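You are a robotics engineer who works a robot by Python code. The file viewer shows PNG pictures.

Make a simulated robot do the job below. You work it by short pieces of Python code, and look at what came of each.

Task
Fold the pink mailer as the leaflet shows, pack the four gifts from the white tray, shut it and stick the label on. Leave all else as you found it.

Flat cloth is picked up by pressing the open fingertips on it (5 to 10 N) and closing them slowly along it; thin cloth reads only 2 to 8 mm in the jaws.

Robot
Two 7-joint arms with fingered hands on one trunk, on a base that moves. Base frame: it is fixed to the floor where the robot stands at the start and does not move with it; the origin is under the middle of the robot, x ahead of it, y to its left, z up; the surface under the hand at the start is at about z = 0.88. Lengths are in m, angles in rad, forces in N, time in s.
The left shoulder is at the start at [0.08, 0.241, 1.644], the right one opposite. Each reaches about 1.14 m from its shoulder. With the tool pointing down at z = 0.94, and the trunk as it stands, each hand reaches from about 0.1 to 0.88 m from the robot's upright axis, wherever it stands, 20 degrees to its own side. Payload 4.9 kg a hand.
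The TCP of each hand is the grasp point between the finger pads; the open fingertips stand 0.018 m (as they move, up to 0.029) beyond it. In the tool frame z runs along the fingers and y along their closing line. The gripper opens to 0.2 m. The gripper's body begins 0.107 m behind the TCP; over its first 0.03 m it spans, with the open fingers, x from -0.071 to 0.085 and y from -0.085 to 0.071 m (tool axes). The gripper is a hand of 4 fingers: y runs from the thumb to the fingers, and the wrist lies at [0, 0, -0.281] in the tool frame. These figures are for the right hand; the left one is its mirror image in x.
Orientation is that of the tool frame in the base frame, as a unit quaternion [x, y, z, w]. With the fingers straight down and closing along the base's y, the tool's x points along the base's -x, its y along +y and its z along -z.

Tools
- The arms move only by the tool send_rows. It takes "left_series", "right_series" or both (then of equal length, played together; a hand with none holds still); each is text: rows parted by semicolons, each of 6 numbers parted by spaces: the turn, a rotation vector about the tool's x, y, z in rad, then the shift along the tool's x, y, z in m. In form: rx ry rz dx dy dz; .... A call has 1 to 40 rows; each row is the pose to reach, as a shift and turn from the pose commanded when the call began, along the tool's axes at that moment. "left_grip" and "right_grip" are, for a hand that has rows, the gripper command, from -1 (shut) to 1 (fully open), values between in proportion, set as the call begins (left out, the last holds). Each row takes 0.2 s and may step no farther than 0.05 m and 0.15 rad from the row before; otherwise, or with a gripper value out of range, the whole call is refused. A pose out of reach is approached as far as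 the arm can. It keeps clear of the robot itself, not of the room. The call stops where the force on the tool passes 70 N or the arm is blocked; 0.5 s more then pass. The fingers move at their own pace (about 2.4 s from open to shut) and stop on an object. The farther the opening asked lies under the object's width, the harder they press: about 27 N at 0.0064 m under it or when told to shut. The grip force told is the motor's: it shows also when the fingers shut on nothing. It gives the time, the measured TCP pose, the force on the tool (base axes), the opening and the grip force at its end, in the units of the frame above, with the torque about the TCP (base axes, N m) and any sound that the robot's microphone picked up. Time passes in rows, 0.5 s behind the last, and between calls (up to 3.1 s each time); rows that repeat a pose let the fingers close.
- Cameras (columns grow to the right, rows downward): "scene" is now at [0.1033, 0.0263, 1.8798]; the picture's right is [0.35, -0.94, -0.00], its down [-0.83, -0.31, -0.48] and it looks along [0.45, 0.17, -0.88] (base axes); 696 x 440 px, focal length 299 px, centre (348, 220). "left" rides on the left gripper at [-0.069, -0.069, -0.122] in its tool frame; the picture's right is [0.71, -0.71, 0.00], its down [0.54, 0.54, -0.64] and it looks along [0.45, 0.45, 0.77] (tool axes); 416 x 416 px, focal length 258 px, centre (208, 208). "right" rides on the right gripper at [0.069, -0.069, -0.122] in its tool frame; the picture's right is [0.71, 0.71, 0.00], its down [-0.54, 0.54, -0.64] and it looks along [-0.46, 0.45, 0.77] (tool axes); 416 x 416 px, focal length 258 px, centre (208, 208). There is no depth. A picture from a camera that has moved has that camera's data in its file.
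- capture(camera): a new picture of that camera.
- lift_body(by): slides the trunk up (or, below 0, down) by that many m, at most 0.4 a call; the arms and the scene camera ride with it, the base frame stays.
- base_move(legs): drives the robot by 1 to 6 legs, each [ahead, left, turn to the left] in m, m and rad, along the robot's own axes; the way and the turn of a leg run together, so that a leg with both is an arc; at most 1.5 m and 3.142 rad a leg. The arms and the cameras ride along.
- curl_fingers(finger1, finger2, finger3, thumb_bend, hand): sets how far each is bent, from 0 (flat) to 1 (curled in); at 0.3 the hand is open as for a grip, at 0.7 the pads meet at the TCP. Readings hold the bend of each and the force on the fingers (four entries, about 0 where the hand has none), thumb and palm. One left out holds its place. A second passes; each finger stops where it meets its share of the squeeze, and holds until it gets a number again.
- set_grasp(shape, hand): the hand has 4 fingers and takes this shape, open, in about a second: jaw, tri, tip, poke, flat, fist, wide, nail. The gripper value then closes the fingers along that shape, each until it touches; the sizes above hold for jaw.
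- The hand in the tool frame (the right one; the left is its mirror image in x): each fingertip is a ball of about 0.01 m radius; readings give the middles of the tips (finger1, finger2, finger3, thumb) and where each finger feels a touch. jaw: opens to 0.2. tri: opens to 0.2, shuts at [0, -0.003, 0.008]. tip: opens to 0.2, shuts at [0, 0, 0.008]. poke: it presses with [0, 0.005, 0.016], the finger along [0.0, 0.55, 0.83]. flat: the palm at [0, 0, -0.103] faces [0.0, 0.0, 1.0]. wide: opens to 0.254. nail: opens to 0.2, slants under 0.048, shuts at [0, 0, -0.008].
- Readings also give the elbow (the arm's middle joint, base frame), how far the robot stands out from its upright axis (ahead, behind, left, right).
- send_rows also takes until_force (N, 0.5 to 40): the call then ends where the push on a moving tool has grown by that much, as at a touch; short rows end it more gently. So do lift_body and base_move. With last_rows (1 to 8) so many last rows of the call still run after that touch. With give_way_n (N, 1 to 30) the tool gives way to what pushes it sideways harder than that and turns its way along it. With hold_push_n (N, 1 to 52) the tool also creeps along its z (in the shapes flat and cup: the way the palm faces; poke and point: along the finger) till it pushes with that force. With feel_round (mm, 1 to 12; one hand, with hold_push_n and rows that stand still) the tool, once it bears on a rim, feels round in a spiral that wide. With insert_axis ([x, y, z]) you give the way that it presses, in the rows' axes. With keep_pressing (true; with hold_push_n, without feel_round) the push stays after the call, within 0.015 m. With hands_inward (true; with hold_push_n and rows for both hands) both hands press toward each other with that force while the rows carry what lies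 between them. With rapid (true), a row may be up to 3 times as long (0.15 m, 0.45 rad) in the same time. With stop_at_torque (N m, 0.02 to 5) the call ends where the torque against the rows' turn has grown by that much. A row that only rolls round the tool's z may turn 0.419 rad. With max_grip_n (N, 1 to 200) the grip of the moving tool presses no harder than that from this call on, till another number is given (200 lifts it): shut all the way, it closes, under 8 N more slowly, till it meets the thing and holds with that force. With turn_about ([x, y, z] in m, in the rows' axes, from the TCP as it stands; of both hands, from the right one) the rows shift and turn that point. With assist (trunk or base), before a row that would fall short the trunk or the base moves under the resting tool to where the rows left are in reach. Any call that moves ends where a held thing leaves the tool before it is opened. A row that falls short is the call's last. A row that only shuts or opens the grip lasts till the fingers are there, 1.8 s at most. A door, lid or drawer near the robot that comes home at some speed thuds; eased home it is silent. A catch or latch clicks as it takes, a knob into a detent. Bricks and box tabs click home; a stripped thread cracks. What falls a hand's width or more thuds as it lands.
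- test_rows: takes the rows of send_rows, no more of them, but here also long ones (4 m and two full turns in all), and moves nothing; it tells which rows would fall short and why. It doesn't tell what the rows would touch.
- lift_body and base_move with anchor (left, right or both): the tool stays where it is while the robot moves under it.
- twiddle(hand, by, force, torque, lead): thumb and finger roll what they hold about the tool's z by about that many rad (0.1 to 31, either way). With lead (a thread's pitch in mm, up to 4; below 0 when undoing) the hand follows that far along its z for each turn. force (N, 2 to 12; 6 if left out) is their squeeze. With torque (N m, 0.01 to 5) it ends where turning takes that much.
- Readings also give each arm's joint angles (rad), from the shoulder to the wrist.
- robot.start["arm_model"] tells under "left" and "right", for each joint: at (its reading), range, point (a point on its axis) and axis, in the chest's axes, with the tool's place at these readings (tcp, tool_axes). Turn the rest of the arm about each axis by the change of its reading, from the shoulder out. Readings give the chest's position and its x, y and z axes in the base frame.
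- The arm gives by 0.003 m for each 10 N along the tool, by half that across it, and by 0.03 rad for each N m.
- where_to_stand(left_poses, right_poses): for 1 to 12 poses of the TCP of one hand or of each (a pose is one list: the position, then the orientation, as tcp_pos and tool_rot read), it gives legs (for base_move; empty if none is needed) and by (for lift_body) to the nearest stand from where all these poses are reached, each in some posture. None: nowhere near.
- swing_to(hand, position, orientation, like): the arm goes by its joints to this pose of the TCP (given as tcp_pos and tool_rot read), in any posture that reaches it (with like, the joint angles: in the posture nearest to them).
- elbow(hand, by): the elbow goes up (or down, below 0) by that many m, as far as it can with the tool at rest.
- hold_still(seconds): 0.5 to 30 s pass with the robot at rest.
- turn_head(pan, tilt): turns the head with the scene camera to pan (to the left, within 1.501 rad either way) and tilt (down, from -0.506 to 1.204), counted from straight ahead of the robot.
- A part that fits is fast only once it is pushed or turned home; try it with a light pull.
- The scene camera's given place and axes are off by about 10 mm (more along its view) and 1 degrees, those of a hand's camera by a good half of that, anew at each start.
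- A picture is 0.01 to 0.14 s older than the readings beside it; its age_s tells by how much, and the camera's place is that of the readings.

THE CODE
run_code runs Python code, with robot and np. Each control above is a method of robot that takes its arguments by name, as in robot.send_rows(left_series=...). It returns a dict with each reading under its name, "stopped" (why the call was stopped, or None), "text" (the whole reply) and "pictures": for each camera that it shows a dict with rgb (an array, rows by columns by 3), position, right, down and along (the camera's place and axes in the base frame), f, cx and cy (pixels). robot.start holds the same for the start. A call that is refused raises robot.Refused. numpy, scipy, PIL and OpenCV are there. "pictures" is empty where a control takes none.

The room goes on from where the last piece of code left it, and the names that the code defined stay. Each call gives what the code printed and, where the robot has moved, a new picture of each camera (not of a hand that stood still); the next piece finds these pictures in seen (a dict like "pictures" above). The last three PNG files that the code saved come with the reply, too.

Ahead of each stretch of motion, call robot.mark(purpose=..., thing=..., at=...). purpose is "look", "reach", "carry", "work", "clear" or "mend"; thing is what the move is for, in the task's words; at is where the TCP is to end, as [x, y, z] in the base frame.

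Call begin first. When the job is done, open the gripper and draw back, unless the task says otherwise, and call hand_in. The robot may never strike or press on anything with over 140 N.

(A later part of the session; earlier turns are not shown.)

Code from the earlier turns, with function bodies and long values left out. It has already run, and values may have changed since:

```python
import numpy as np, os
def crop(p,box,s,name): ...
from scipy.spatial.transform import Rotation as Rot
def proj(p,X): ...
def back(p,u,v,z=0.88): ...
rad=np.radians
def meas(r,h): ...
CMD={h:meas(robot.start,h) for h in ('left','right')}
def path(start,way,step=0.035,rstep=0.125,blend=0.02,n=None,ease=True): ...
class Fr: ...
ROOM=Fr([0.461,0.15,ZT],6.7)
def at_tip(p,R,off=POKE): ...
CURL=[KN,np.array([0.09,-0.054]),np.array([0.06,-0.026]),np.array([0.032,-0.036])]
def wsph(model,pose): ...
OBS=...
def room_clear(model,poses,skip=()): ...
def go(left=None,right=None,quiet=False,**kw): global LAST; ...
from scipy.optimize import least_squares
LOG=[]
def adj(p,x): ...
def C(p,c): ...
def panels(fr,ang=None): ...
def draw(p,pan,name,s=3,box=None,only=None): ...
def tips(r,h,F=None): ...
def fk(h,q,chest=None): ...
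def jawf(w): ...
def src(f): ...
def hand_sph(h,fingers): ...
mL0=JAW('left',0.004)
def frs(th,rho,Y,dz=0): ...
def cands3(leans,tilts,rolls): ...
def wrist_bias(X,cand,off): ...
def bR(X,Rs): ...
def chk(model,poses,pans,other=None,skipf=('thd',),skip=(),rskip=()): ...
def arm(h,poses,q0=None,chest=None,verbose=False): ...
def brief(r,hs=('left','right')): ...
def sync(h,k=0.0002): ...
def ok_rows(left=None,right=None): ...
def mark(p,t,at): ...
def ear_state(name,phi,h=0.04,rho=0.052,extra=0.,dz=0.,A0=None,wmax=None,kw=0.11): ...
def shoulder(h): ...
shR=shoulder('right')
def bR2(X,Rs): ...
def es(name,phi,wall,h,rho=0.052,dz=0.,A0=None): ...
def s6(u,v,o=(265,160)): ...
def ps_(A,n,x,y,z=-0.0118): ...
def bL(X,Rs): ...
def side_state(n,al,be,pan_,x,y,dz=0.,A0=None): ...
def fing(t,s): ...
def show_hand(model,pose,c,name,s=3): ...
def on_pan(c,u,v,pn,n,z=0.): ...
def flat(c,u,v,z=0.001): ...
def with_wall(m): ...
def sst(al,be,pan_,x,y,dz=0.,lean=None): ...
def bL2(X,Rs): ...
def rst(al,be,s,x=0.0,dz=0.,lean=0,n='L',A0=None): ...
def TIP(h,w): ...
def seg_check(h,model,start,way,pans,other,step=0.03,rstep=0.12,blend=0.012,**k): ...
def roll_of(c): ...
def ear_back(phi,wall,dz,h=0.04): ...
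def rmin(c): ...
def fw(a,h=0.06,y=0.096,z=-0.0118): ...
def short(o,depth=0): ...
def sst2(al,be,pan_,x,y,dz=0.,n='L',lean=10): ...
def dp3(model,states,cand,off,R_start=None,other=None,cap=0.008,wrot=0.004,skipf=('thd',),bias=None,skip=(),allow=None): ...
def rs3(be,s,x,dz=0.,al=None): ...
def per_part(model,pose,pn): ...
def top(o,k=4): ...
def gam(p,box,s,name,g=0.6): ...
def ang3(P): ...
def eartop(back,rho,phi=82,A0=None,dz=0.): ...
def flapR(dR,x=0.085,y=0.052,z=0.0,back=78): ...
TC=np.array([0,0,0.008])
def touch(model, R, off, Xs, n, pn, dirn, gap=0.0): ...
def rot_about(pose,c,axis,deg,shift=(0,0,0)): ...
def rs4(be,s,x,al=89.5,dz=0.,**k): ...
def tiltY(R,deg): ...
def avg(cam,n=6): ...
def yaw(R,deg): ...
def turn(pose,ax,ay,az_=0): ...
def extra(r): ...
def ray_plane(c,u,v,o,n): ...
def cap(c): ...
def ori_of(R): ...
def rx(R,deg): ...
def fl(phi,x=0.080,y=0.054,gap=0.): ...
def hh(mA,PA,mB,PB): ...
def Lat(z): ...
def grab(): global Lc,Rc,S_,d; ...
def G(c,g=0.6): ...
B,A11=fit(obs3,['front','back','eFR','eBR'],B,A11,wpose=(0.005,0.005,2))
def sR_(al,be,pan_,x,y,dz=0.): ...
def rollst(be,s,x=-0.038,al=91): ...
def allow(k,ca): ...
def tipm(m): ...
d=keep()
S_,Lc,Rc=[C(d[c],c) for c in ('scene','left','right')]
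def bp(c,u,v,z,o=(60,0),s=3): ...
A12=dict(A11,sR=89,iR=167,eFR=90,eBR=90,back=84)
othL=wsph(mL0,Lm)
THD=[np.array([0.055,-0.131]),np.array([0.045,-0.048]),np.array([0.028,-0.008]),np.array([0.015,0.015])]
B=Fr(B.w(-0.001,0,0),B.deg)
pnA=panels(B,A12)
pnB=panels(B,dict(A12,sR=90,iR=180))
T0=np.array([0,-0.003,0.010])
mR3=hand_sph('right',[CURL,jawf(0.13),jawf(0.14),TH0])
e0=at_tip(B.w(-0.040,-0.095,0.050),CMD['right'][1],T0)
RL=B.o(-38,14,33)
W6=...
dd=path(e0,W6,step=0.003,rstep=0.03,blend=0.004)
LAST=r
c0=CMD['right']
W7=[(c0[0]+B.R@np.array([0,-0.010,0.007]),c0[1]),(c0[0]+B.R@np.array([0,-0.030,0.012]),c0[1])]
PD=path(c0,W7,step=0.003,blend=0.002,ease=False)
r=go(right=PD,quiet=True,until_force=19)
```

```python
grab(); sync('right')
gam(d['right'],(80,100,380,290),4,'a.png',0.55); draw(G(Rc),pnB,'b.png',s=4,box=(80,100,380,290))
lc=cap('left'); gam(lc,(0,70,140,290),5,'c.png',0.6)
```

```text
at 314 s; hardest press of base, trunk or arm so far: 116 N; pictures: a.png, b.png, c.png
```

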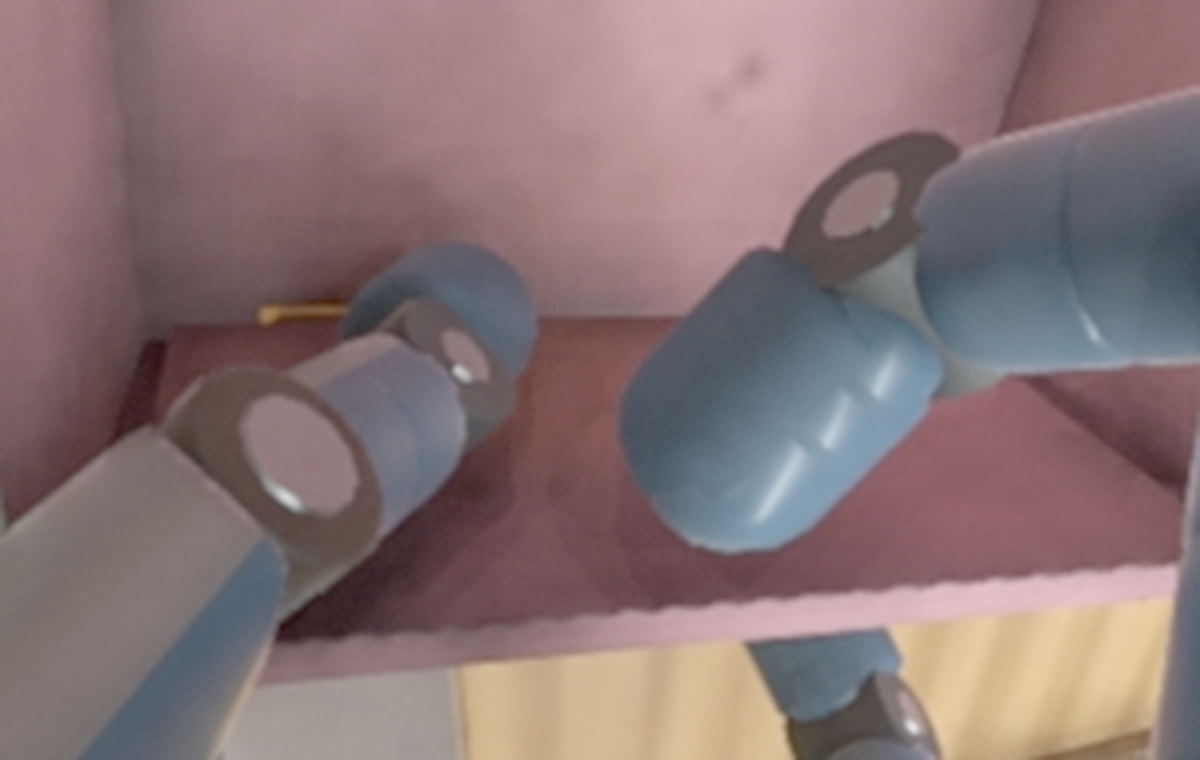

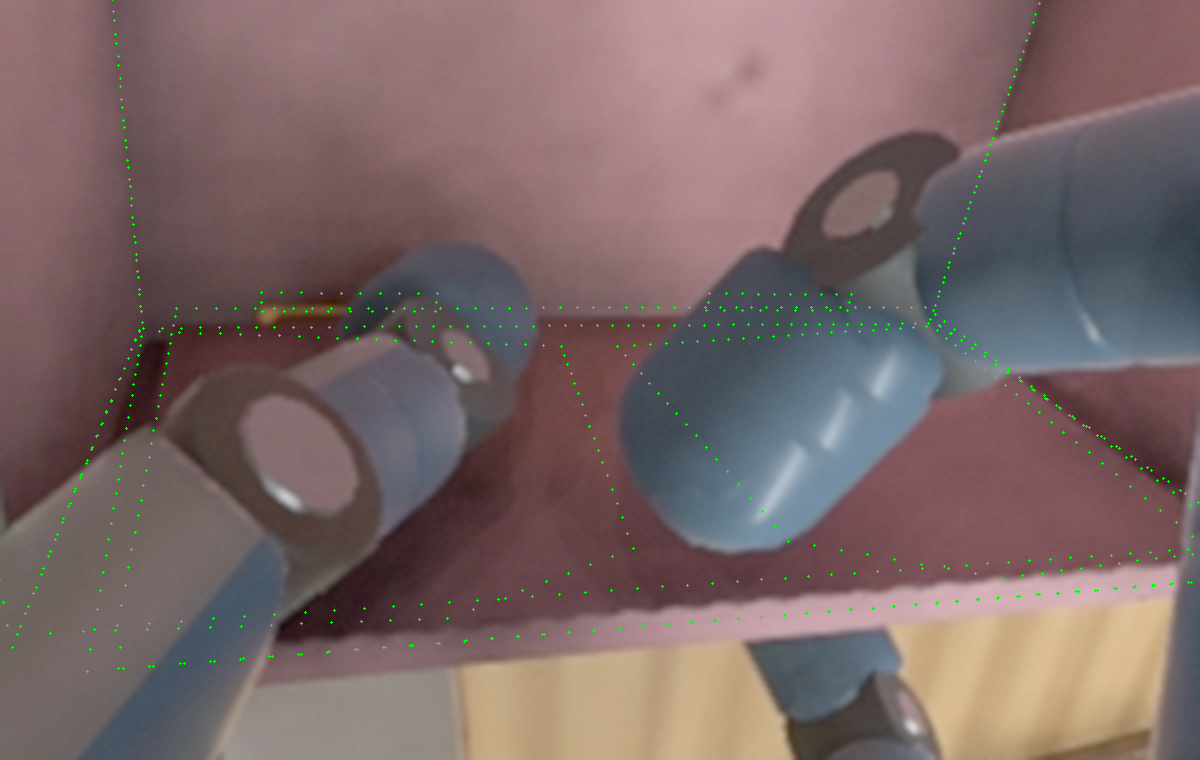

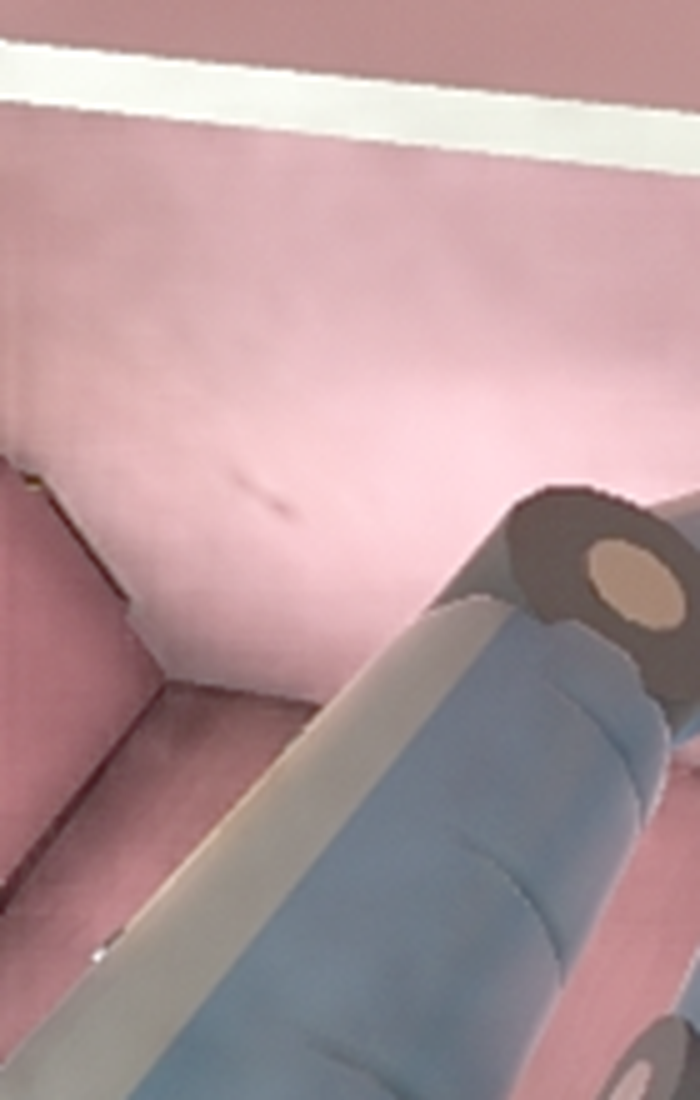

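```python
B=Fr(B.w(0,-0.0025,0),B.deg); pnB=panels(B,dict(A12,sR=89.5,iR=180))
print(tips(LAST,'right',B)[3].round(4), B.b(CMD['right'][0]+CMD['right'][1]@T0).round(4))
Lm=meas(LAST,'left'); othL=wsph(mL0,Lm)
# commanded position of the unloaded tip: about 0.011 inside the wall keeps 8-9 N
yc=-0.1105
W8=[at_tip(B.w(-0.026,yc+0.001,0.040),B.o(-52,17,25),T0),at_tip(B.w(-0.032,yc,0.043),B.o(-75,21,10),T0),at_tip(B.w(-0.035,yc-0.001,0.043),B.o(-92,22,0),T0)]
dd=path(CMD['right'],W8,step=0.003,rstep=0.03,blend=0.004)
act=[(p+B.R@np.array([0,0.0035,0]),R) for p,R in dd]
mR5=hand_sph('right',[CURL,jawf(0.128),jawf(0.14),THD])
print(chk(mR5,act,pnB,othL,skipf=('thd','thm')),arm('right',dd))
print(top(per_part(mR5,act[-1],pnB),6),B.b(act[-1][0]+act[-1][1]@np.array([0.06,0,-0.026])))
for k in range(0,len(act),4): print(k,top(per_part(mR5,act[k],pnB),3))
```

```text
[-0.024  -0.0999  0.0256] [-0.0205 -0.105   0.0276]
{'pan': (0.004, 'front', 'thp', 0), 'room': {'table': (0.013, 'thd', 0)}, 'other': 0.033} {'margin': (0.59, 7, 32), 'err': np.float64(0.0), 'wall': np.float64(0.369), 'furn': np.float64(0.257), 'q': array([-0.63, -0.16, -0.07,  1.63, -0.28, -1.19,  2.41])}
[(('iR', 'f1'), 0.0057), (('rR', 'f1'), 0.0057), (('sR', 'f1'), 0.0065), (('eFR', 'f1'), 0.0128), (('iR', 'thm'), 0.016), (('eBR', 'f1'), 0.0182)] [ 0.00701423 -0.11309214  0.0988021 ]
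0 [(('front', 'thp'), 0.004), (('iR', 'thm'), 0.0104), (('front', 'thm'), 0.0111)]
4 [(('front', 'thp'), 0.0054), (('iR', 'thm'), 0.0106), (('front', 'thm'), 0.0106)]
8 [(('front', 'thp'), 0.0084), (('iR', 'f1'), 0.0099), (('rR', 'f1'), 0.0099)]
12 [(('iR', 'f1'), 0.0086), (('rR', 'f1'), 0.0086), (('front', 'thp'), 0.0094)]
16 [(('iR', 'f1'), 0.0077), (('rR', 'f1'), 0.0077), (('front', 'thp'), 0.0108)]
20 [(('iR', 'f1'), 0.0072), (('rR', 'f1'), 0.0072), (('sR', 'f1'), 0.0106)]
24 [(('iR', 'f1'), 0.0065), (('rR', 'f1'), 0.0065), (('sR', 'f1'), 0.0092)]
28 [(('iR', 'f1'), 0.0059), (('rR', 'f1'), 0.0059), (('sR', 'f1'), 0.0078)]
32 [(('iR', 'f1'), 0.0057), (('rR', 'f1'), 0.0057), (('sR', 'f1'), 0.0065)]
at 314 s; hardest press of base, trunk or arm so far: 116 N; pictures: none, as the robot has not moved
```

```python
W8=[at_tip(B.w(-0.026,-0.107,0.040),B.o(-52,17,25),T0),at_tip(B.w(-0.032,-0.108,0.043),B.o(-75,21,10),T0),at_tip(B.w(-0.035,-0.109,0.043),B.o(-94,22,0),T0)]
PD=path(CMD['right'],W8,step=0.006,rstep=0.10,blend=0.004); assert ok_rows(right=PD)
pe=(W8[-1][0]+np.array([0,0,-0.020]),W8[-1][1])
PD2=path(W8[-1],[pe],n=5,ease=False)
mark('work','right inner wall (press its top down till the tabs click)',pe[0])
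r=go(right=PD+PD2,quiet=True); brief(r); extra(r); print(r['right_fingertips'],r['right_touch']); print(tips(r,'right',B).round(4))
if not r['stopped']: CMD['right']=pe
m=meas(r,'right'); print(B.b(m[0]+m[1]@np.array([0.06,0,-0.026])))
```

```text
t 317.6 stopped None
  left [0.5142, 0.1749, 0.9026] F [-3.9, 0.2, 42.5] ff [0.1, 0.0, 31.8, 0.0, 38.6, 0.1] w 0.0005 q [-0.145, -0.113, 0.096, 1.539, 0.201, -1.267, -0.764] elb [0.0713, 0.2453, 1.275]
  right [0.4612, 0.0072, 0.9209] F [0.0, 9.2, 17.8] ff [10.8, 0.1, 0.0, 0.0, 10.0, 0.0] w 0.0492 q [-0.609, -0.161, -0.106, 1.592, -0.307, -1.15, 2.463] elb [0.0512, -0.2558, 1.2734]
  + heard: click, click
['heard: click, click']
[[0.0356, 0.0005, -0.0403], [0.0003, 0.0743, 0.0079], [-0.0804, -0.0002, 0.0078], [0.0004, -0.0093, 0.0115]] [[0.0317, -0.0024, -0.032], None, None, [0.0003, -0.0021, 0.0128]]
[[-0.0229 -0.1131  0.0905]
 [-0.0409 -0.1846  0.0307]
 [-0.111  -0.1053  0.0014]
 [-0.0347 -0.1011  0.0294]]
[ 0.00515602 -0.11407378  0.08672395]
at 318 s; hardest press of base, trunk or arm so far: 116 N; pictures: scene, right
```

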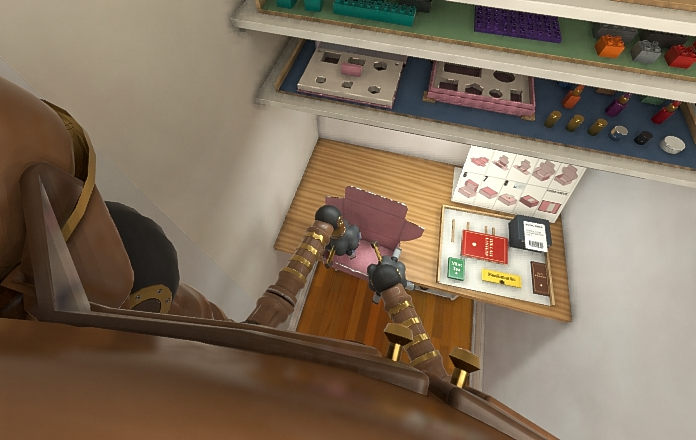

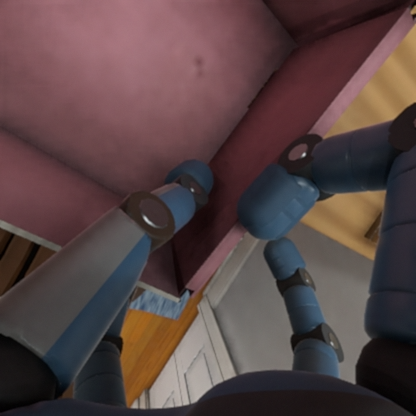

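```python
grab()
A13=dict(A11,sR=90,iR=180,eFR=90,eBR=90,back=84,lid=1,dR=-2); pn=panels(B,A13)
print(ROOM.b(B.c),B.deg)
sync('left',0.0003)
cR=meas(LAST,'right')
R1=(cR[0]+B.R@np.array([0.002,0.0035,0.020]),cR[1])
RLb=B.o(-42,25,-20)
Xb=touch(mL0,RLb,TC,B.w(0.02,0.035,0.030),'back',pn,B.R[:,0]); print(B.b(Xb))
Lb=at_tip(Xb,RLb,TC); print(top(per_part(mL0,Lb,pn),6))
L1_=at_tip(B.w(0.012,0.043,0.024),meas(LAST,'left')[1],TC)
Bt=Fr(ROOM.w(0.10,-0.125,0.0013),5.0); print(Bt.c)
def rigid(ps,F0,F1): 
    Rm=F1.R@F0.R.T; return (F1.c+Rm@(ps[0]-F0.c),Rm@ps[1])
def lerpF(F0,F1,t): return Fr(F0.c+(F1.c-F0.c)*t,F0.deg+(F1.deg-F0.deg)*t)
PL1=path(CMD['left'],[L1_,Lb],step=0.015,blend=0.006); PR1=path(CMD['right'],[R1],n=len(PL1))
ts=np.cumsum([0.5]+[1]*8+[0.5])/9
PL2=[rigid(Lb,B,lerpF(B,Bt,t)) for t in ts]; PR2=[rigid(R1,B,lerpF(B,Bt,t)) for t in ts]
print(len(PL1),chk(mL0,PL1[1:],pn,skip=('base',),skipf=(),rskip=('table',)),arm('left',PL1+PL2),arm('right',PR1+PR2))
print(room_clear(mR5,PR2),hh(mL0,PL1+PL2,mR5,PR1+PR2),ok_rows(PL1+PL2,PR1+PR2))
print(OBS)
```

```text
[ 0.03935805 -0.0385299   0.0013    ] -1.7506156000283841
[0.05350205 0.035      0.03      ]
[(('back', 'f2'), 0.0001), (('back', 'f3'), 0.0001), (('lid', 'f2'), 0.0064), (('lid', 'f3'), 0.0105), (('base', 'f1'), 0.0163), (('base', 'thm'), 0.0196)]
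[0.57490091 0.03752074 0.8813    ]
6 {'pan': (0.0001, 'back', 'f2m', 4), 'room': {}} {'margin': (0.74, 6, 1), 'err': np.float64(0.0), 'wall': np.float64(0.102), 'furn': np.float64(0.203), 'q': array([-0.24,  0.03, -0.05,  1.38, -0.01, -0.98, -0.34])} {'margin': (0.55, 7, 1), 'err': np.float64(0.0), 'wall': np.float64(0.369), 'furn': np.float64(0.243), 'q': array([-0.51, -0.11,  0.08,  1.6 , -0.13, -1.11,  2.01])}
{'table': (0.015, 'f3d', 9), 'trayrim': (0.019, 'f2d', 9), 'tea': (0.036, 'f2d', 9)} (0.023, 'body', 'cam', 4) True
{'table': ([0, -0.8, -0.035], [0.63, 0.31, 0]), 'wall': ([-0.25, 0.303, -1], [0.7, 0.5, 1.5]), 'rwall': ([-0.3, -1, -1], [0.7, -0.79, 1.5]), 'backw': ([0.61, -1, -1], [1, 1, 2]), 'shelf': ([0.18, -1, 0.51], [0.7, 1, 0.56]), 'trayrim': ([0.03, -0.78, 0], [0.41, -0.315, 0.024]), 'tea': ([0.04, -0.43, 0], [0.14, -0.35, 0.04]), 'book': ([0.15, -0.58, 0], [0.28, -0.39, 0.045]), 'leaflet': ([0.4, -0.8, 0], [0.62, -0.33, 0.3]), 'disp': ([0.25, -0.76, 0], [0.42, -0.57, 0.11])}
at 318 s; hardest press of base, trunk or arm so far: 116 N; pictures: scene
```

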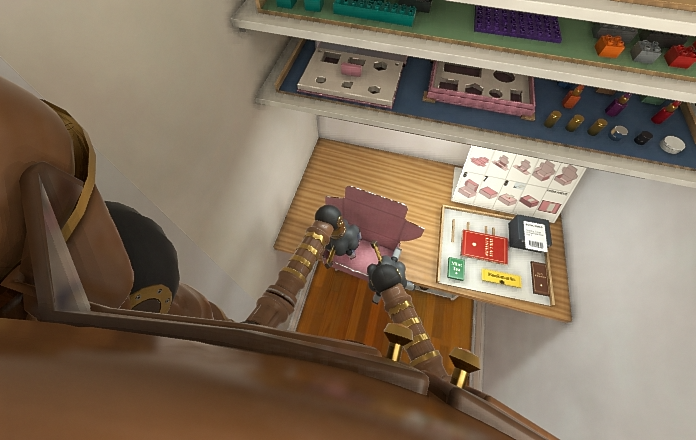

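```python
def go2(left=None,right=None,tries=3,**kw):
    n=max(len(left or []),len(right or [])); P={h:list(p)+[p[-1]]*(n-len(p)) for h,p in (('left',left),('right',right)) if p}
    for _ in range(tries):
        r=go(P.get('left'),P.get('right'),quiet=True,**kw)
        for l in r['text'].split('\n'):
            if 'heard' in l: print('  +',l)
        if not(r['stopped'] and 'left the tool' in r['stopped']): return r
        print('  ..',r['stopped'])
        for h in ('left','right'): sync(h)
        k=min(range(len(next(iter(P.values())))),key=lambda i:sum(np.linalg.norm(P[h][i][0]-CMD[h][0])+0.1*Rot.from_matrix(P[h][i][1].T@CMD[h][1]).magnitude() for h in P))
        P={h:p[min(k+0,len(p)-1):] for h,p in P.items()}
    return r
R1=(cR[0]+B.R@np.array([0.002,0.0065,0.020]),cR[1])
PL1=[CMD['left']]+path(CMD['left'],[L1_,Lb],step=0.015,blend=0.006); PR1=path(CMD['right'],[R1],n=3)
PR1=PR1+[R1]*(len(PL1)-len(PR1))
mark('reach','mailer (slide it fully onto the table)',Lb[0])
r=go2(PL1,PR1); brief(r); print(tips(r,'left',B).round(3),tips(r,'right',B).round(3))
```

```text
.. stopped in row 4 (right hand): the held thing left the tool; the commanded pose is now the measured one
  .. stopped in row 4 (left hand): the held thing left the tool; the commanded pose is now the measured one
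t 322.1 stopped None
  left [0.5543, 0.152, 0.9175] F [0.7, 1.3, 0.7] ff [0.0, 0.0, 0.0, 0.0, 0.1, 0.0] w 0.0018 q [-0.173, -0.169, 0.04, 1.592, 0.129, -1.007, -0.672] elb [0.046, 0.248, 1.2758]
  right [0.4608, 0.0113, 0.9416] F [0.1, 0.2, -0.3] ff [0.0, 0.1, 0.0, 0.0, 0.4, 0.0] w 0.0425 q [-0.606, -0.175, -0.124, 1.662, -0.314, -1.203, 2.459] elb [0.0457, -0.2587, 1.2756]
[[0.043 0.026 0.026]
 [0.061 0.029 0.032]
 [0.061 0.044 0.03 ]
 [0.045 0.043 0.024]] [[-0.024 -0.109  0.11 ]
 [-0.041 -0.18   0.051]
 [-0.111 -0.101  0.022]
 [-0.037 -0.107  0.052]]
at 322 s; hardest press of base, trunk or arm so far: 116 N; pictures: scene, right, left
```

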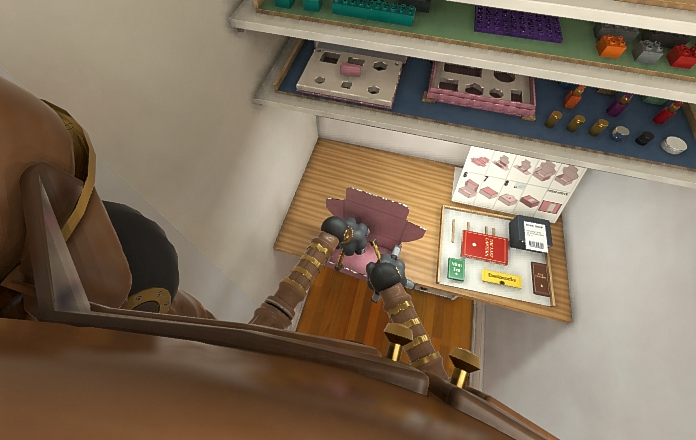

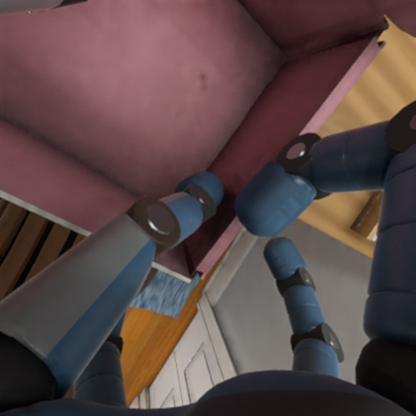

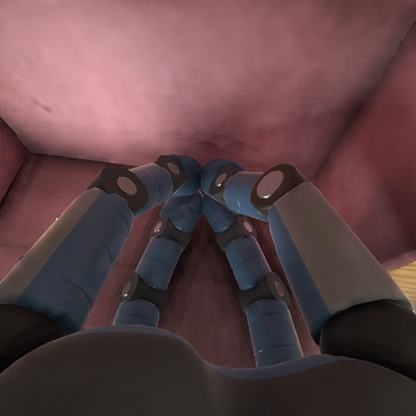

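```python
PL2=[rigid(CMD['left'],B,lerpF(B,Bt,t)) for t in ts]; PR2=[rigid(CMD['right'],B,lerpF(B,Bt,t)) for t in ts]
assert ok_rows(PL2,PR2)
mark('carry','mailer (slide it fully onto the table)',PL2[-1][0])
r=go2(PL2,PR2); brief(r)
B=Bt
```

```text
t 324.7 stopped None
  left [0.6212, 0.0783, 0.9167] F [-0.3, -1.0, -0.2] ff [0.0, 0.1, 0.0, 0.1, 0.0, 0.0] w 0.0018 q [-0.234, 0.005, -0.068, 1.415, -0.021, -0.988, -0.339] elb [0.1248, 0.2299, 1.2766]
  right [0.5438, -0.0707, 0.9435] F [-0.2, 0.4, -0.1] ff [0.0, 0.0, 0.0, 0.0, 0.0, 0.0] w 0.0425 q [-0.499, -0.141, 0.065, 1.634, -0.134, -1.112, 2.018] elb [0.0631, -0.2541, 1.2754]
at 325 s; hardest press of base, trunk or arm so far: 116 N; pictures: scene, right, left
```

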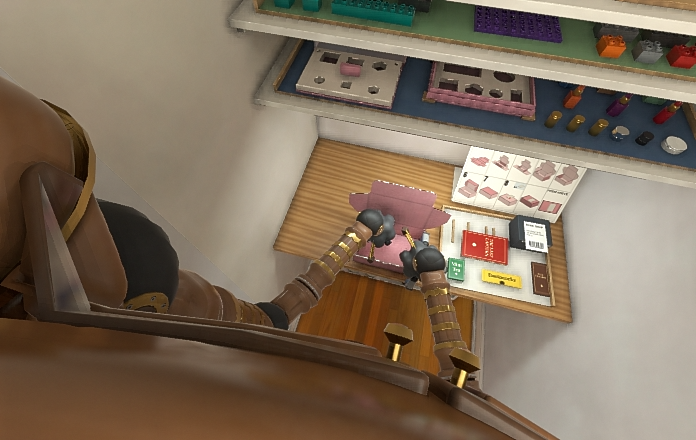

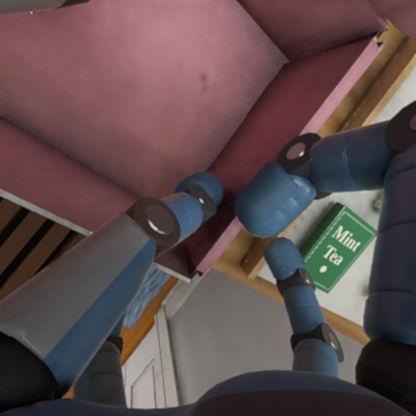

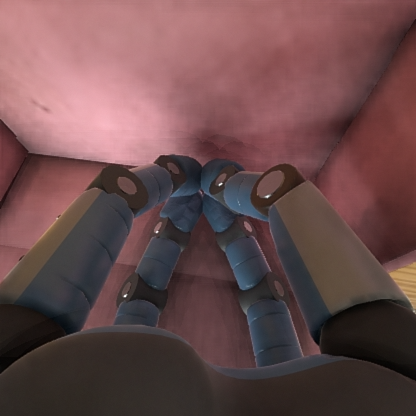

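```python
grab()
for i in range(64,len(LOG)): print(i,LOG[i]['r']['time'])
crop(d['scene'],(430,195,570,315),8,'a.png')
gam(LOG[64]['right'],(0,80,150,215),7,'b.png',0.8)
gam(LOG[67]['right'],(150,265,310,416),7,'c.png',0.8)
```

```text
64 268.1
65 272.7
66 275.2
67 282.9
68 286.5
69 294.9
70 297.2
71 298.5
72 301.8
73 303.7
74 310.0
75 314.1
76 317.6
77 324.7
at 325 s; hardest press of base, trunk or arm so far: 116 N; pictures: a.png, b.png, c.png
```

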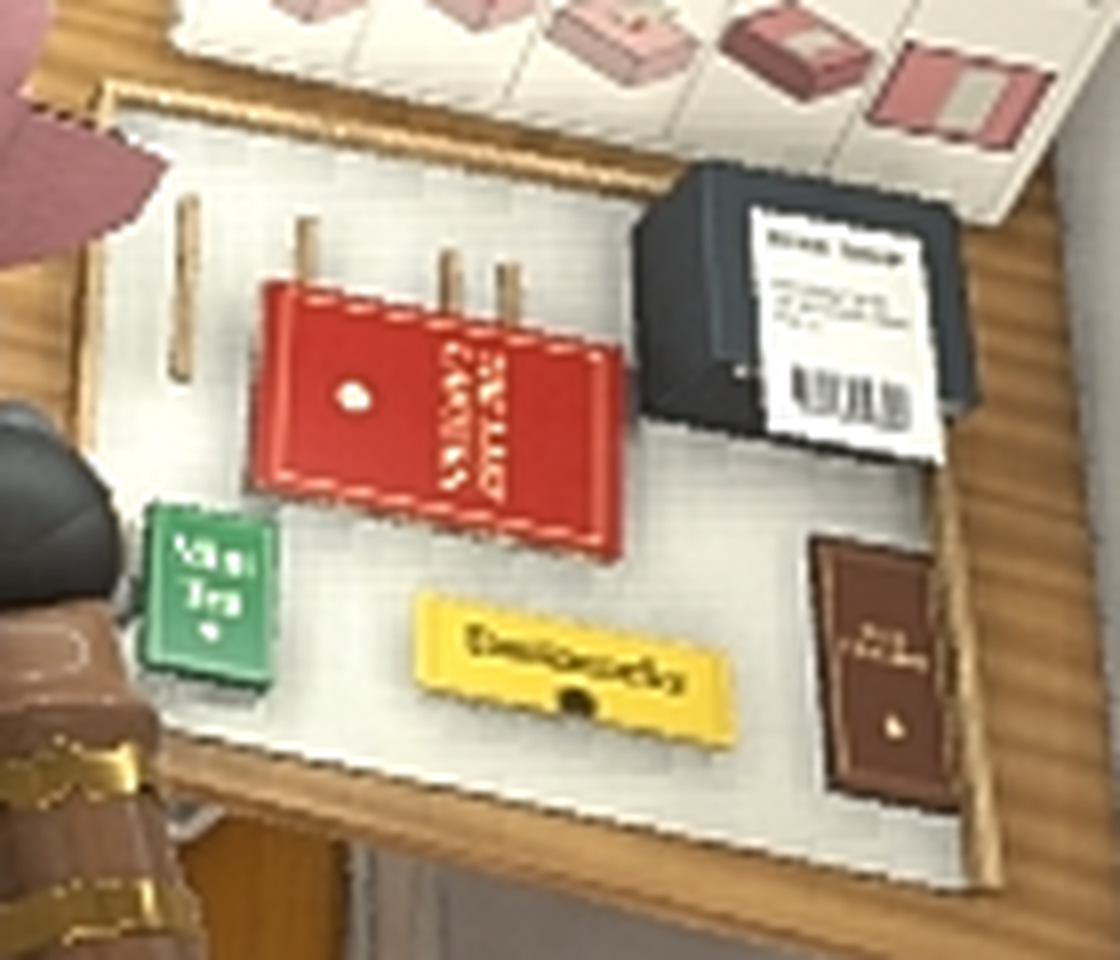

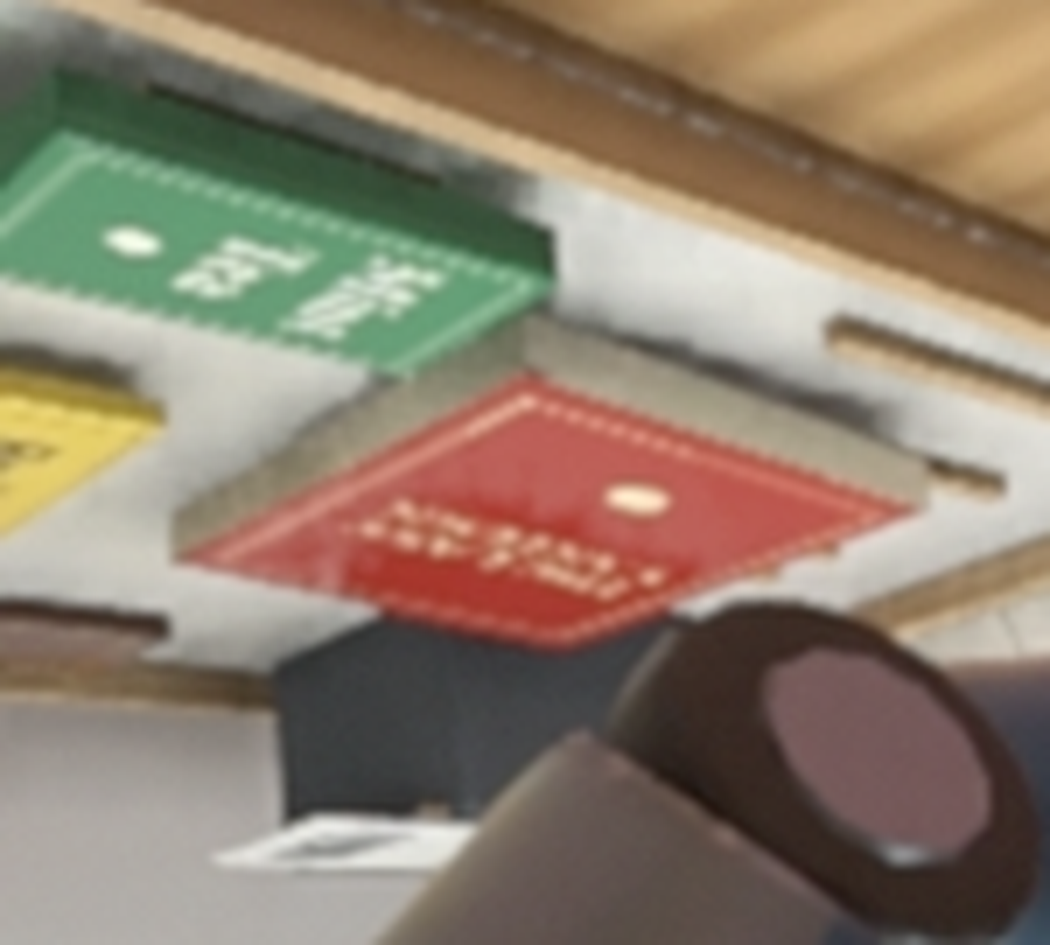

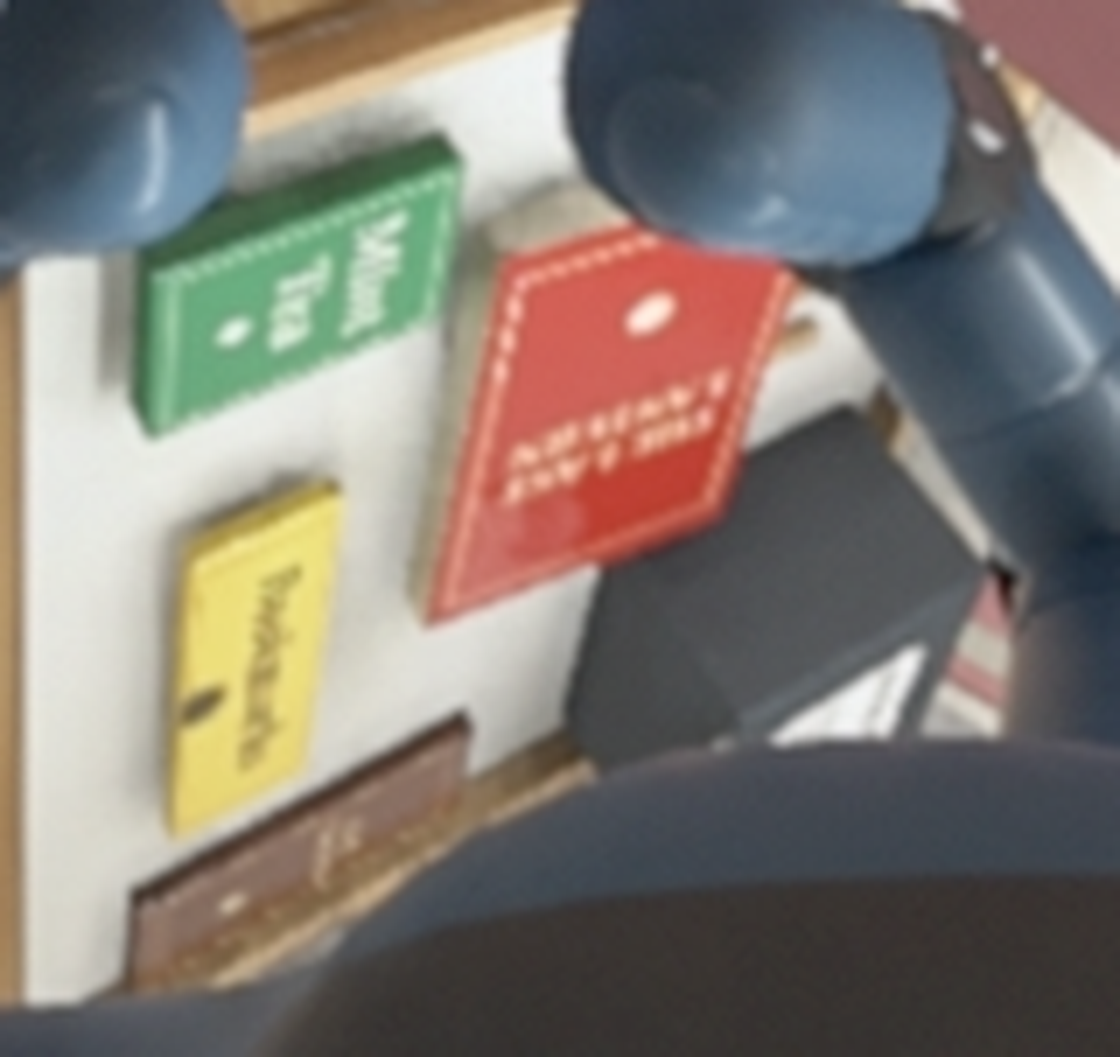

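```python
p0=robot.start['pictures']['scene']
c0=proj(C(p0,'scene'),ROOM.w(0.22,-0.55,0.01)); print(c0)
u,v=int(c0[0]),int(c0[1]); crop(p0,(u-80,v-70,u+80,v+70),7,'a.png')
gam(LOG[65]['right'],(0,110,130,240),8,'b.png',0.8)
gam(LOG[77]['right'],(270,150,400,340),6,'c.png',0.8)
```

```text
[511.00481018 236.04768328]
at 325 s; hardest press of base, trunk or arm so far: 116 N; pictures: a.png, b.png, c.png
```

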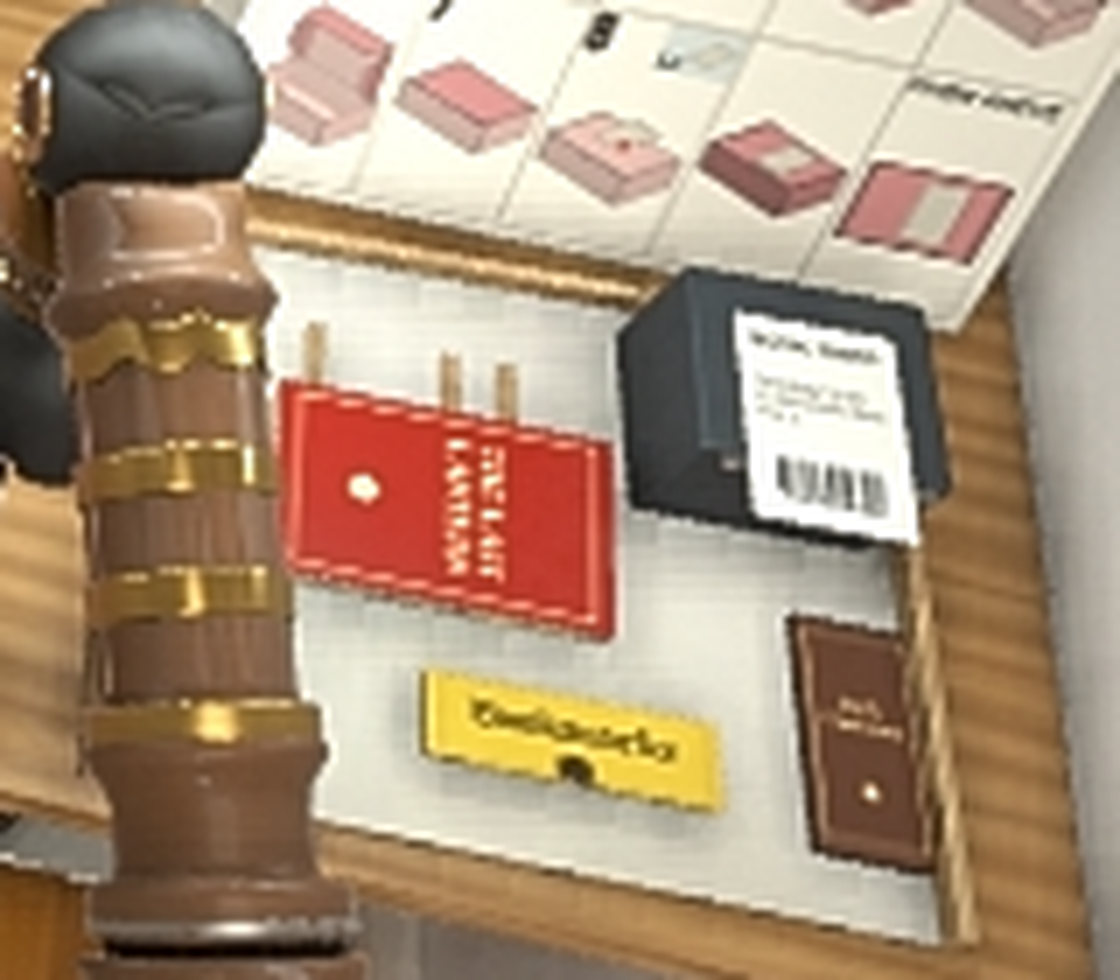

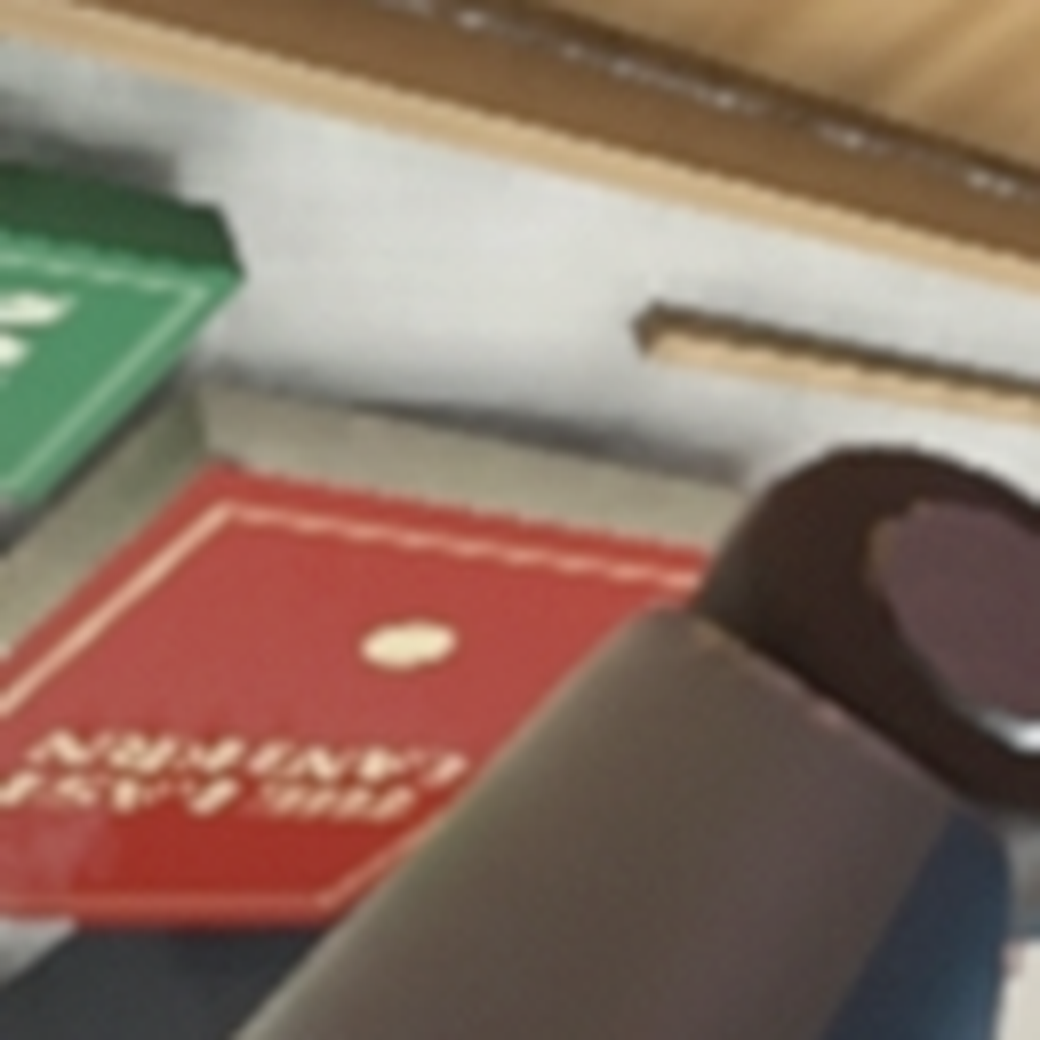

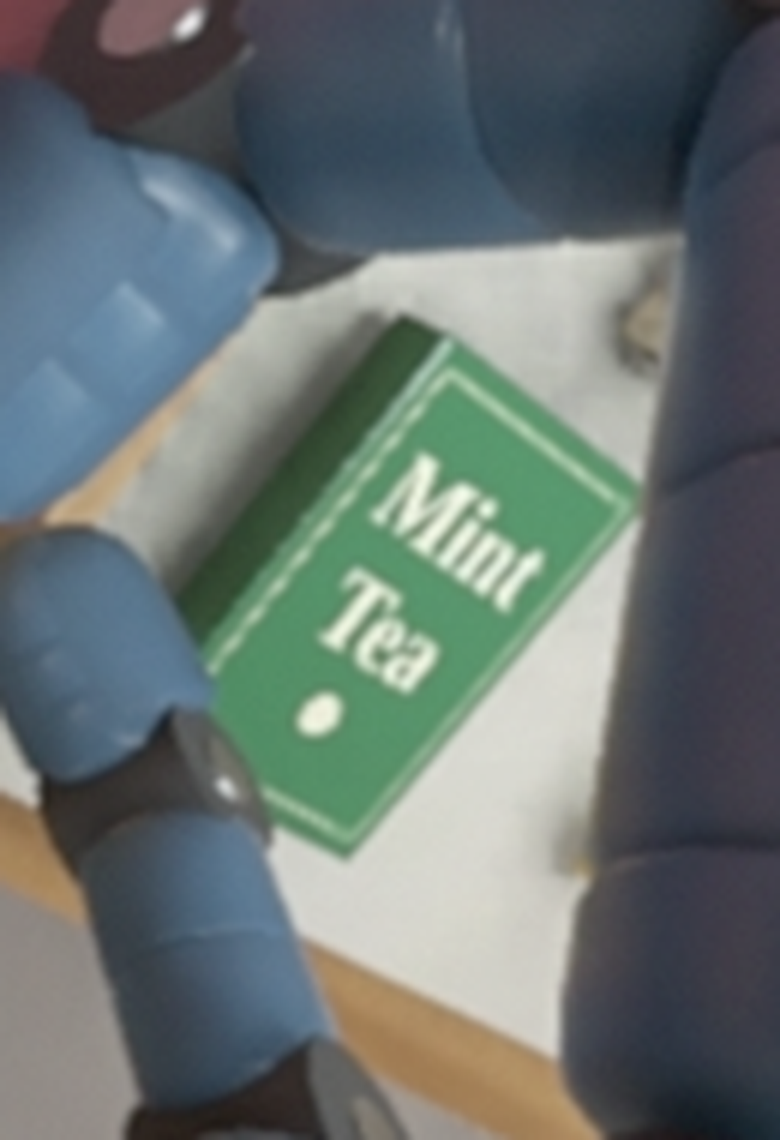

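```python
cs={'S':(C(LOG[77]['scene'],'scene'),(430,195),8),'a':(C(LOG[64]['right'],'right'),(0,80),7),'b':(C(LOG[67]['right'],'right'),(150,265),7),'c':(C(LOG[77]['right'],'right'),(270,150),6)}
# (camera,u,v,sx,sy,top)  sx: +1 back, sy: +1 left
GO={'book':[('S',268,283,1,1,1),('S',627,345,1,-1,1),('S',620,558,-1,-1,1),('S',248,483,-1,1,1),('a',525,372,-1,1,1),('a',925,510,1,1,1),('a',555,652,1,-1,1),('a',177,558,-1,-1,1),('a',527,315,-1,1,0),('a',927,462,1,1,0),('a',173,512,-1,-1,0),('b',503,262,-1,1,1),('b',428,628,-1,-1,1),('b',722,518,1,-1,1),('b',487,230,-1,1,0),('b',412,602,-1,-1,0)],
'tea':[('S',150,502,1,1,1),('S',279,515,1,-1,1),('S',272,682,-1,-1,1),('S',138,668,-1,1,1),('a',62,130,-1,1,1),('a',555,280,1,1,1),('a',400,380,1,-1,1),('a',58,70,-1,1,0),('a',553,230,1,1,0),('b',153,272,-1,1,1),('b',465,163,1,1,1),('b',443,325,1,-1,1),('b',157,438,-1,-1,1),('b',440,133,1,1,0),('b',137,250,-1,1,0),('c',447,340,1,1,1),('c',645,497,1,-1,1),('c',347,858,-1,-1,1),('c',403,314,1,1,0)],
'marks':[('S',417,590,1,1,1),('S',735,648,1,-1,1),('S',735,747,-1,-1,1),('S',416,685,-1,1,1),('a',165,420,1,1,1),('a',163,400,1,1,0),('b',187,555,-1,1,1),('b',343,492,1,1,1),('b',300,772,1,-1,1),('b',175,842,-1,-1,1),('b',330,478,1,1,0)],
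'choc':[('S',815,535,1,1,1),('S',835,790,-1,1,1),('S',935,557,1,-1,1),('S',960,812,-1,-1,1),('a',168,635,1,1,1),('a',168,618,1,1,0),('b',135,908,-1,1,1),('b',472,727,1,1,1),('b',462,712,1,1,0),('b',130,890,-1,1,0)]}
G0={'book':(0.21,-0.49,0,0.11,0.17,0.035,0.02),'tea':(0.09,-0.39,0,0.085,0.06,0.035,0.02),'marks':(0.09,-0.55,0,0.05,0.14,0.025,0.01),'choc':(0.125,-0.70,0,0.125,0.06,0.015,0.01)}
def corner(g,sx,sy,t):
    c,s=np.cos(rad(g[2])),np.sin(rad(g[2])); x,y=sx*g[3]/2,sy*g[4]/2
    return ROOM.w(g[0]+c*x-s*y,g[1]+s*x+c*y,g[5]-(0 if t else g[6]))
names=list(GO); cn=list(cs)
def resg(x):
    out=[]; cams={k:adj(cs[k][0],x[28+6*i:34+6*i]) for i,k in enumerate(cn)}
    for i,n in enumerate(names):
        for k,u,v,sx,sy,t in GO[n]:
            _,o,s=cs[k]; out+=list((proj(cams[k],corner(x[7*i:7*i+7],sx,sy,t))-[o[0]+u/s,o[1]+v/s])/0.6)
    return np.r_[out,x[28:]/np.tile([0.005]*3+[0.005]*3,4)*np.repeat([0.8,1.3,1.3,1.3],6)]
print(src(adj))
x0=np.r_[np.concatenate([G0[n] for n in names]),np.zeros(24)]
s=least_squares(resg,x0,x_scale=np.r_[np.tile([0.01,0.01,2,0.01,0.01,0.01,0.01],4),np.ones(24)*0.005])
GF={n:s.x[7*i:7*i+7] for i,n in enumerate(names)}
for n in names: print(n,GF[n].round(4))
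print(s.x[28:].reshape(4,6).round(4),np.sqrt(np.mean(s.fun**2)),np.abs(s.fun).max())
```

```text
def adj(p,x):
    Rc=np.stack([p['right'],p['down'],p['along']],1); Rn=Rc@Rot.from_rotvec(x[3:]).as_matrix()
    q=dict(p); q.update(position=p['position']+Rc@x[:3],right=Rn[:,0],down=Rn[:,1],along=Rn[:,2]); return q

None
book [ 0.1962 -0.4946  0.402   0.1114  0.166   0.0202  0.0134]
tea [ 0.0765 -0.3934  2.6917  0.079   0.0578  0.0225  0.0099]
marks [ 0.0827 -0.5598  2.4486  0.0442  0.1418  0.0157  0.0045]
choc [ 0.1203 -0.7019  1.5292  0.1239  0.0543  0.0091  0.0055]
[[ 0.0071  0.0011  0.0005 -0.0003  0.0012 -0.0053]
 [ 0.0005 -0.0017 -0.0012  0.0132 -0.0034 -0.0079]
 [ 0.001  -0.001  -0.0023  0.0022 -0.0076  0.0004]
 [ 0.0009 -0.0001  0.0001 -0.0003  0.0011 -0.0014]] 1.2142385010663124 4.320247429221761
at 325 s; hardest press of base, trunk or arm so far: 116 N; pictures: none, as the robot has not moved
```

```python
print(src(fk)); print(LAST['trunk_height'] if 'trunk_height' in LAST else [k for k in LAST if 'chest' in k or 'trunk' in k])
def gp(n,az,z,dx=0,dy=0):
    g=GF[n]; F=Fr(ROOM.w(g[0],g[1],0),ROOM.deg+g[2]); return at_tip(F.w(dx,dy,z),F.o(az,0,0),TC)
for n,az in (('marks',-45),('choc',-90),('choc',90),('choc',0),('tea',-90),('tea',0),('book',-45),('book',45)):
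    ps=gp(n,az,0.015); w=ps[0]+ps[1]@np.array([0,0,-0.281]); print(n,az,ps[0].round(3),'wrist dist',np.linalg.norm(w-shR).round(3),arm('right',path(CMD['right'],[(ps[0]+[0,0,0.1],ps[1]),ps])))
print(shR,[ (k,LAST[k]) for k in LAST if 'chest' in k])
print([bp_ for bp_ in [ROOM.b(back(cs['S'][0],430+u/8,195+v/8,0.88+z)).round(3) for u,v,z in ((160,728,0.022),(965,888,0.022),(1000,885,0.022),(950,470,0.022),(935,557,0.01),(1075,480,0),(1120,790,0),(940,462,0.10),(770,432,0.10),(640,415,0.0))]])
```

```text
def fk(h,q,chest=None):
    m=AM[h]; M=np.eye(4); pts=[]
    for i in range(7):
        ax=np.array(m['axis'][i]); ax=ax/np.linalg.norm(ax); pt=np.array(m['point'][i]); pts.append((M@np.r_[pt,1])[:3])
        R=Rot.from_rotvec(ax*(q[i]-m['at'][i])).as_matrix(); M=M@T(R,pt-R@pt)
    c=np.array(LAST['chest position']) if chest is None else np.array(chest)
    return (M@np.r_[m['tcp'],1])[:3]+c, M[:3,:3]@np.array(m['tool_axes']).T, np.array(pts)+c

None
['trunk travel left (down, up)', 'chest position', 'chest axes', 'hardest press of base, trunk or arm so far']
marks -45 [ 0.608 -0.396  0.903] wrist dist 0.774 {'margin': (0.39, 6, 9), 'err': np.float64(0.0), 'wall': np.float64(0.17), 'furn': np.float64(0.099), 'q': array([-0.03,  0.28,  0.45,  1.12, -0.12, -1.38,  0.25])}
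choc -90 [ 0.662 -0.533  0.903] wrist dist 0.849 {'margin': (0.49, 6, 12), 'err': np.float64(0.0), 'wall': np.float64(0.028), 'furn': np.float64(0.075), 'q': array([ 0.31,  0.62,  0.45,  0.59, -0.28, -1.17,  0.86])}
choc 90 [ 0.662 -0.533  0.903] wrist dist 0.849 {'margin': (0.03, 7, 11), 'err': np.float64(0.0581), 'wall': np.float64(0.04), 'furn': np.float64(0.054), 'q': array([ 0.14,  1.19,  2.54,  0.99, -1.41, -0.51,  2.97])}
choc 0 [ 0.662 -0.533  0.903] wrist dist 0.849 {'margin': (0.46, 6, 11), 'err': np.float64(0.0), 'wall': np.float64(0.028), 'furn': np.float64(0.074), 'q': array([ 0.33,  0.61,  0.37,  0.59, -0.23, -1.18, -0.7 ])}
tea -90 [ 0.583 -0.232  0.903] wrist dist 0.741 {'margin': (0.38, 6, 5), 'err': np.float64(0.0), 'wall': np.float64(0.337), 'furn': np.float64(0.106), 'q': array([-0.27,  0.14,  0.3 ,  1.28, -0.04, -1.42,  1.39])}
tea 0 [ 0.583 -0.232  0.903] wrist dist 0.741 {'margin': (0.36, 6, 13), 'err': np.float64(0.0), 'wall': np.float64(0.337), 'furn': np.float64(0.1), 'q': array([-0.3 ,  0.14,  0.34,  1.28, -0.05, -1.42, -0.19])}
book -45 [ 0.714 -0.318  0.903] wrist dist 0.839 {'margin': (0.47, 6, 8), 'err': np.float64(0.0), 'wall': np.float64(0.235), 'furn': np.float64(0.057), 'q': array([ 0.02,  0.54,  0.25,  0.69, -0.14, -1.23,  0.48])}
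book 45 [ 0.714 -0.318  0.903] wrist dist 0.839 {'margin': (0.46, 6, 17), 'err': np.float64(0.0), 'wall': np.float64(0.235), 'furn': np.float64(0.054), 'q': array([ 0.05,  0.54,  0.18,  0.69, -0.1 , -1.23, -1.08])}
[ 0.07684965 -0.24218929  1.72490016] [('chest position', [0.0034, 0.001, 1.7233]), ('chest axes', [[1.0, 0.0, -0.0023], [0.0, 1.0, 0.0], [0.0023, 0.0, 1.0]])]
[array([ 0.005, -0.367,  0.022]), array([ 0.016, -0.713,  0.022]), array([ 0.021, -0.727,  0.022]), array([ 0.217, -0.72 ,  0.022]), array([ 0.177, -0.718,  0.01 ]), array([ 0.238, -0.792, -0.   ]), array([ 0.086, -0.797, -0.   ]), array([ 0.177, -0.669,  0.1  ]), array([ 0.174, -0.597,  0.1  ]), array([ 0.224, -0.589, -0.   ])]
at 325 s; hardest press of base, trunk or arm so far: 116 N; pictures: none, as the robot has not moved
```

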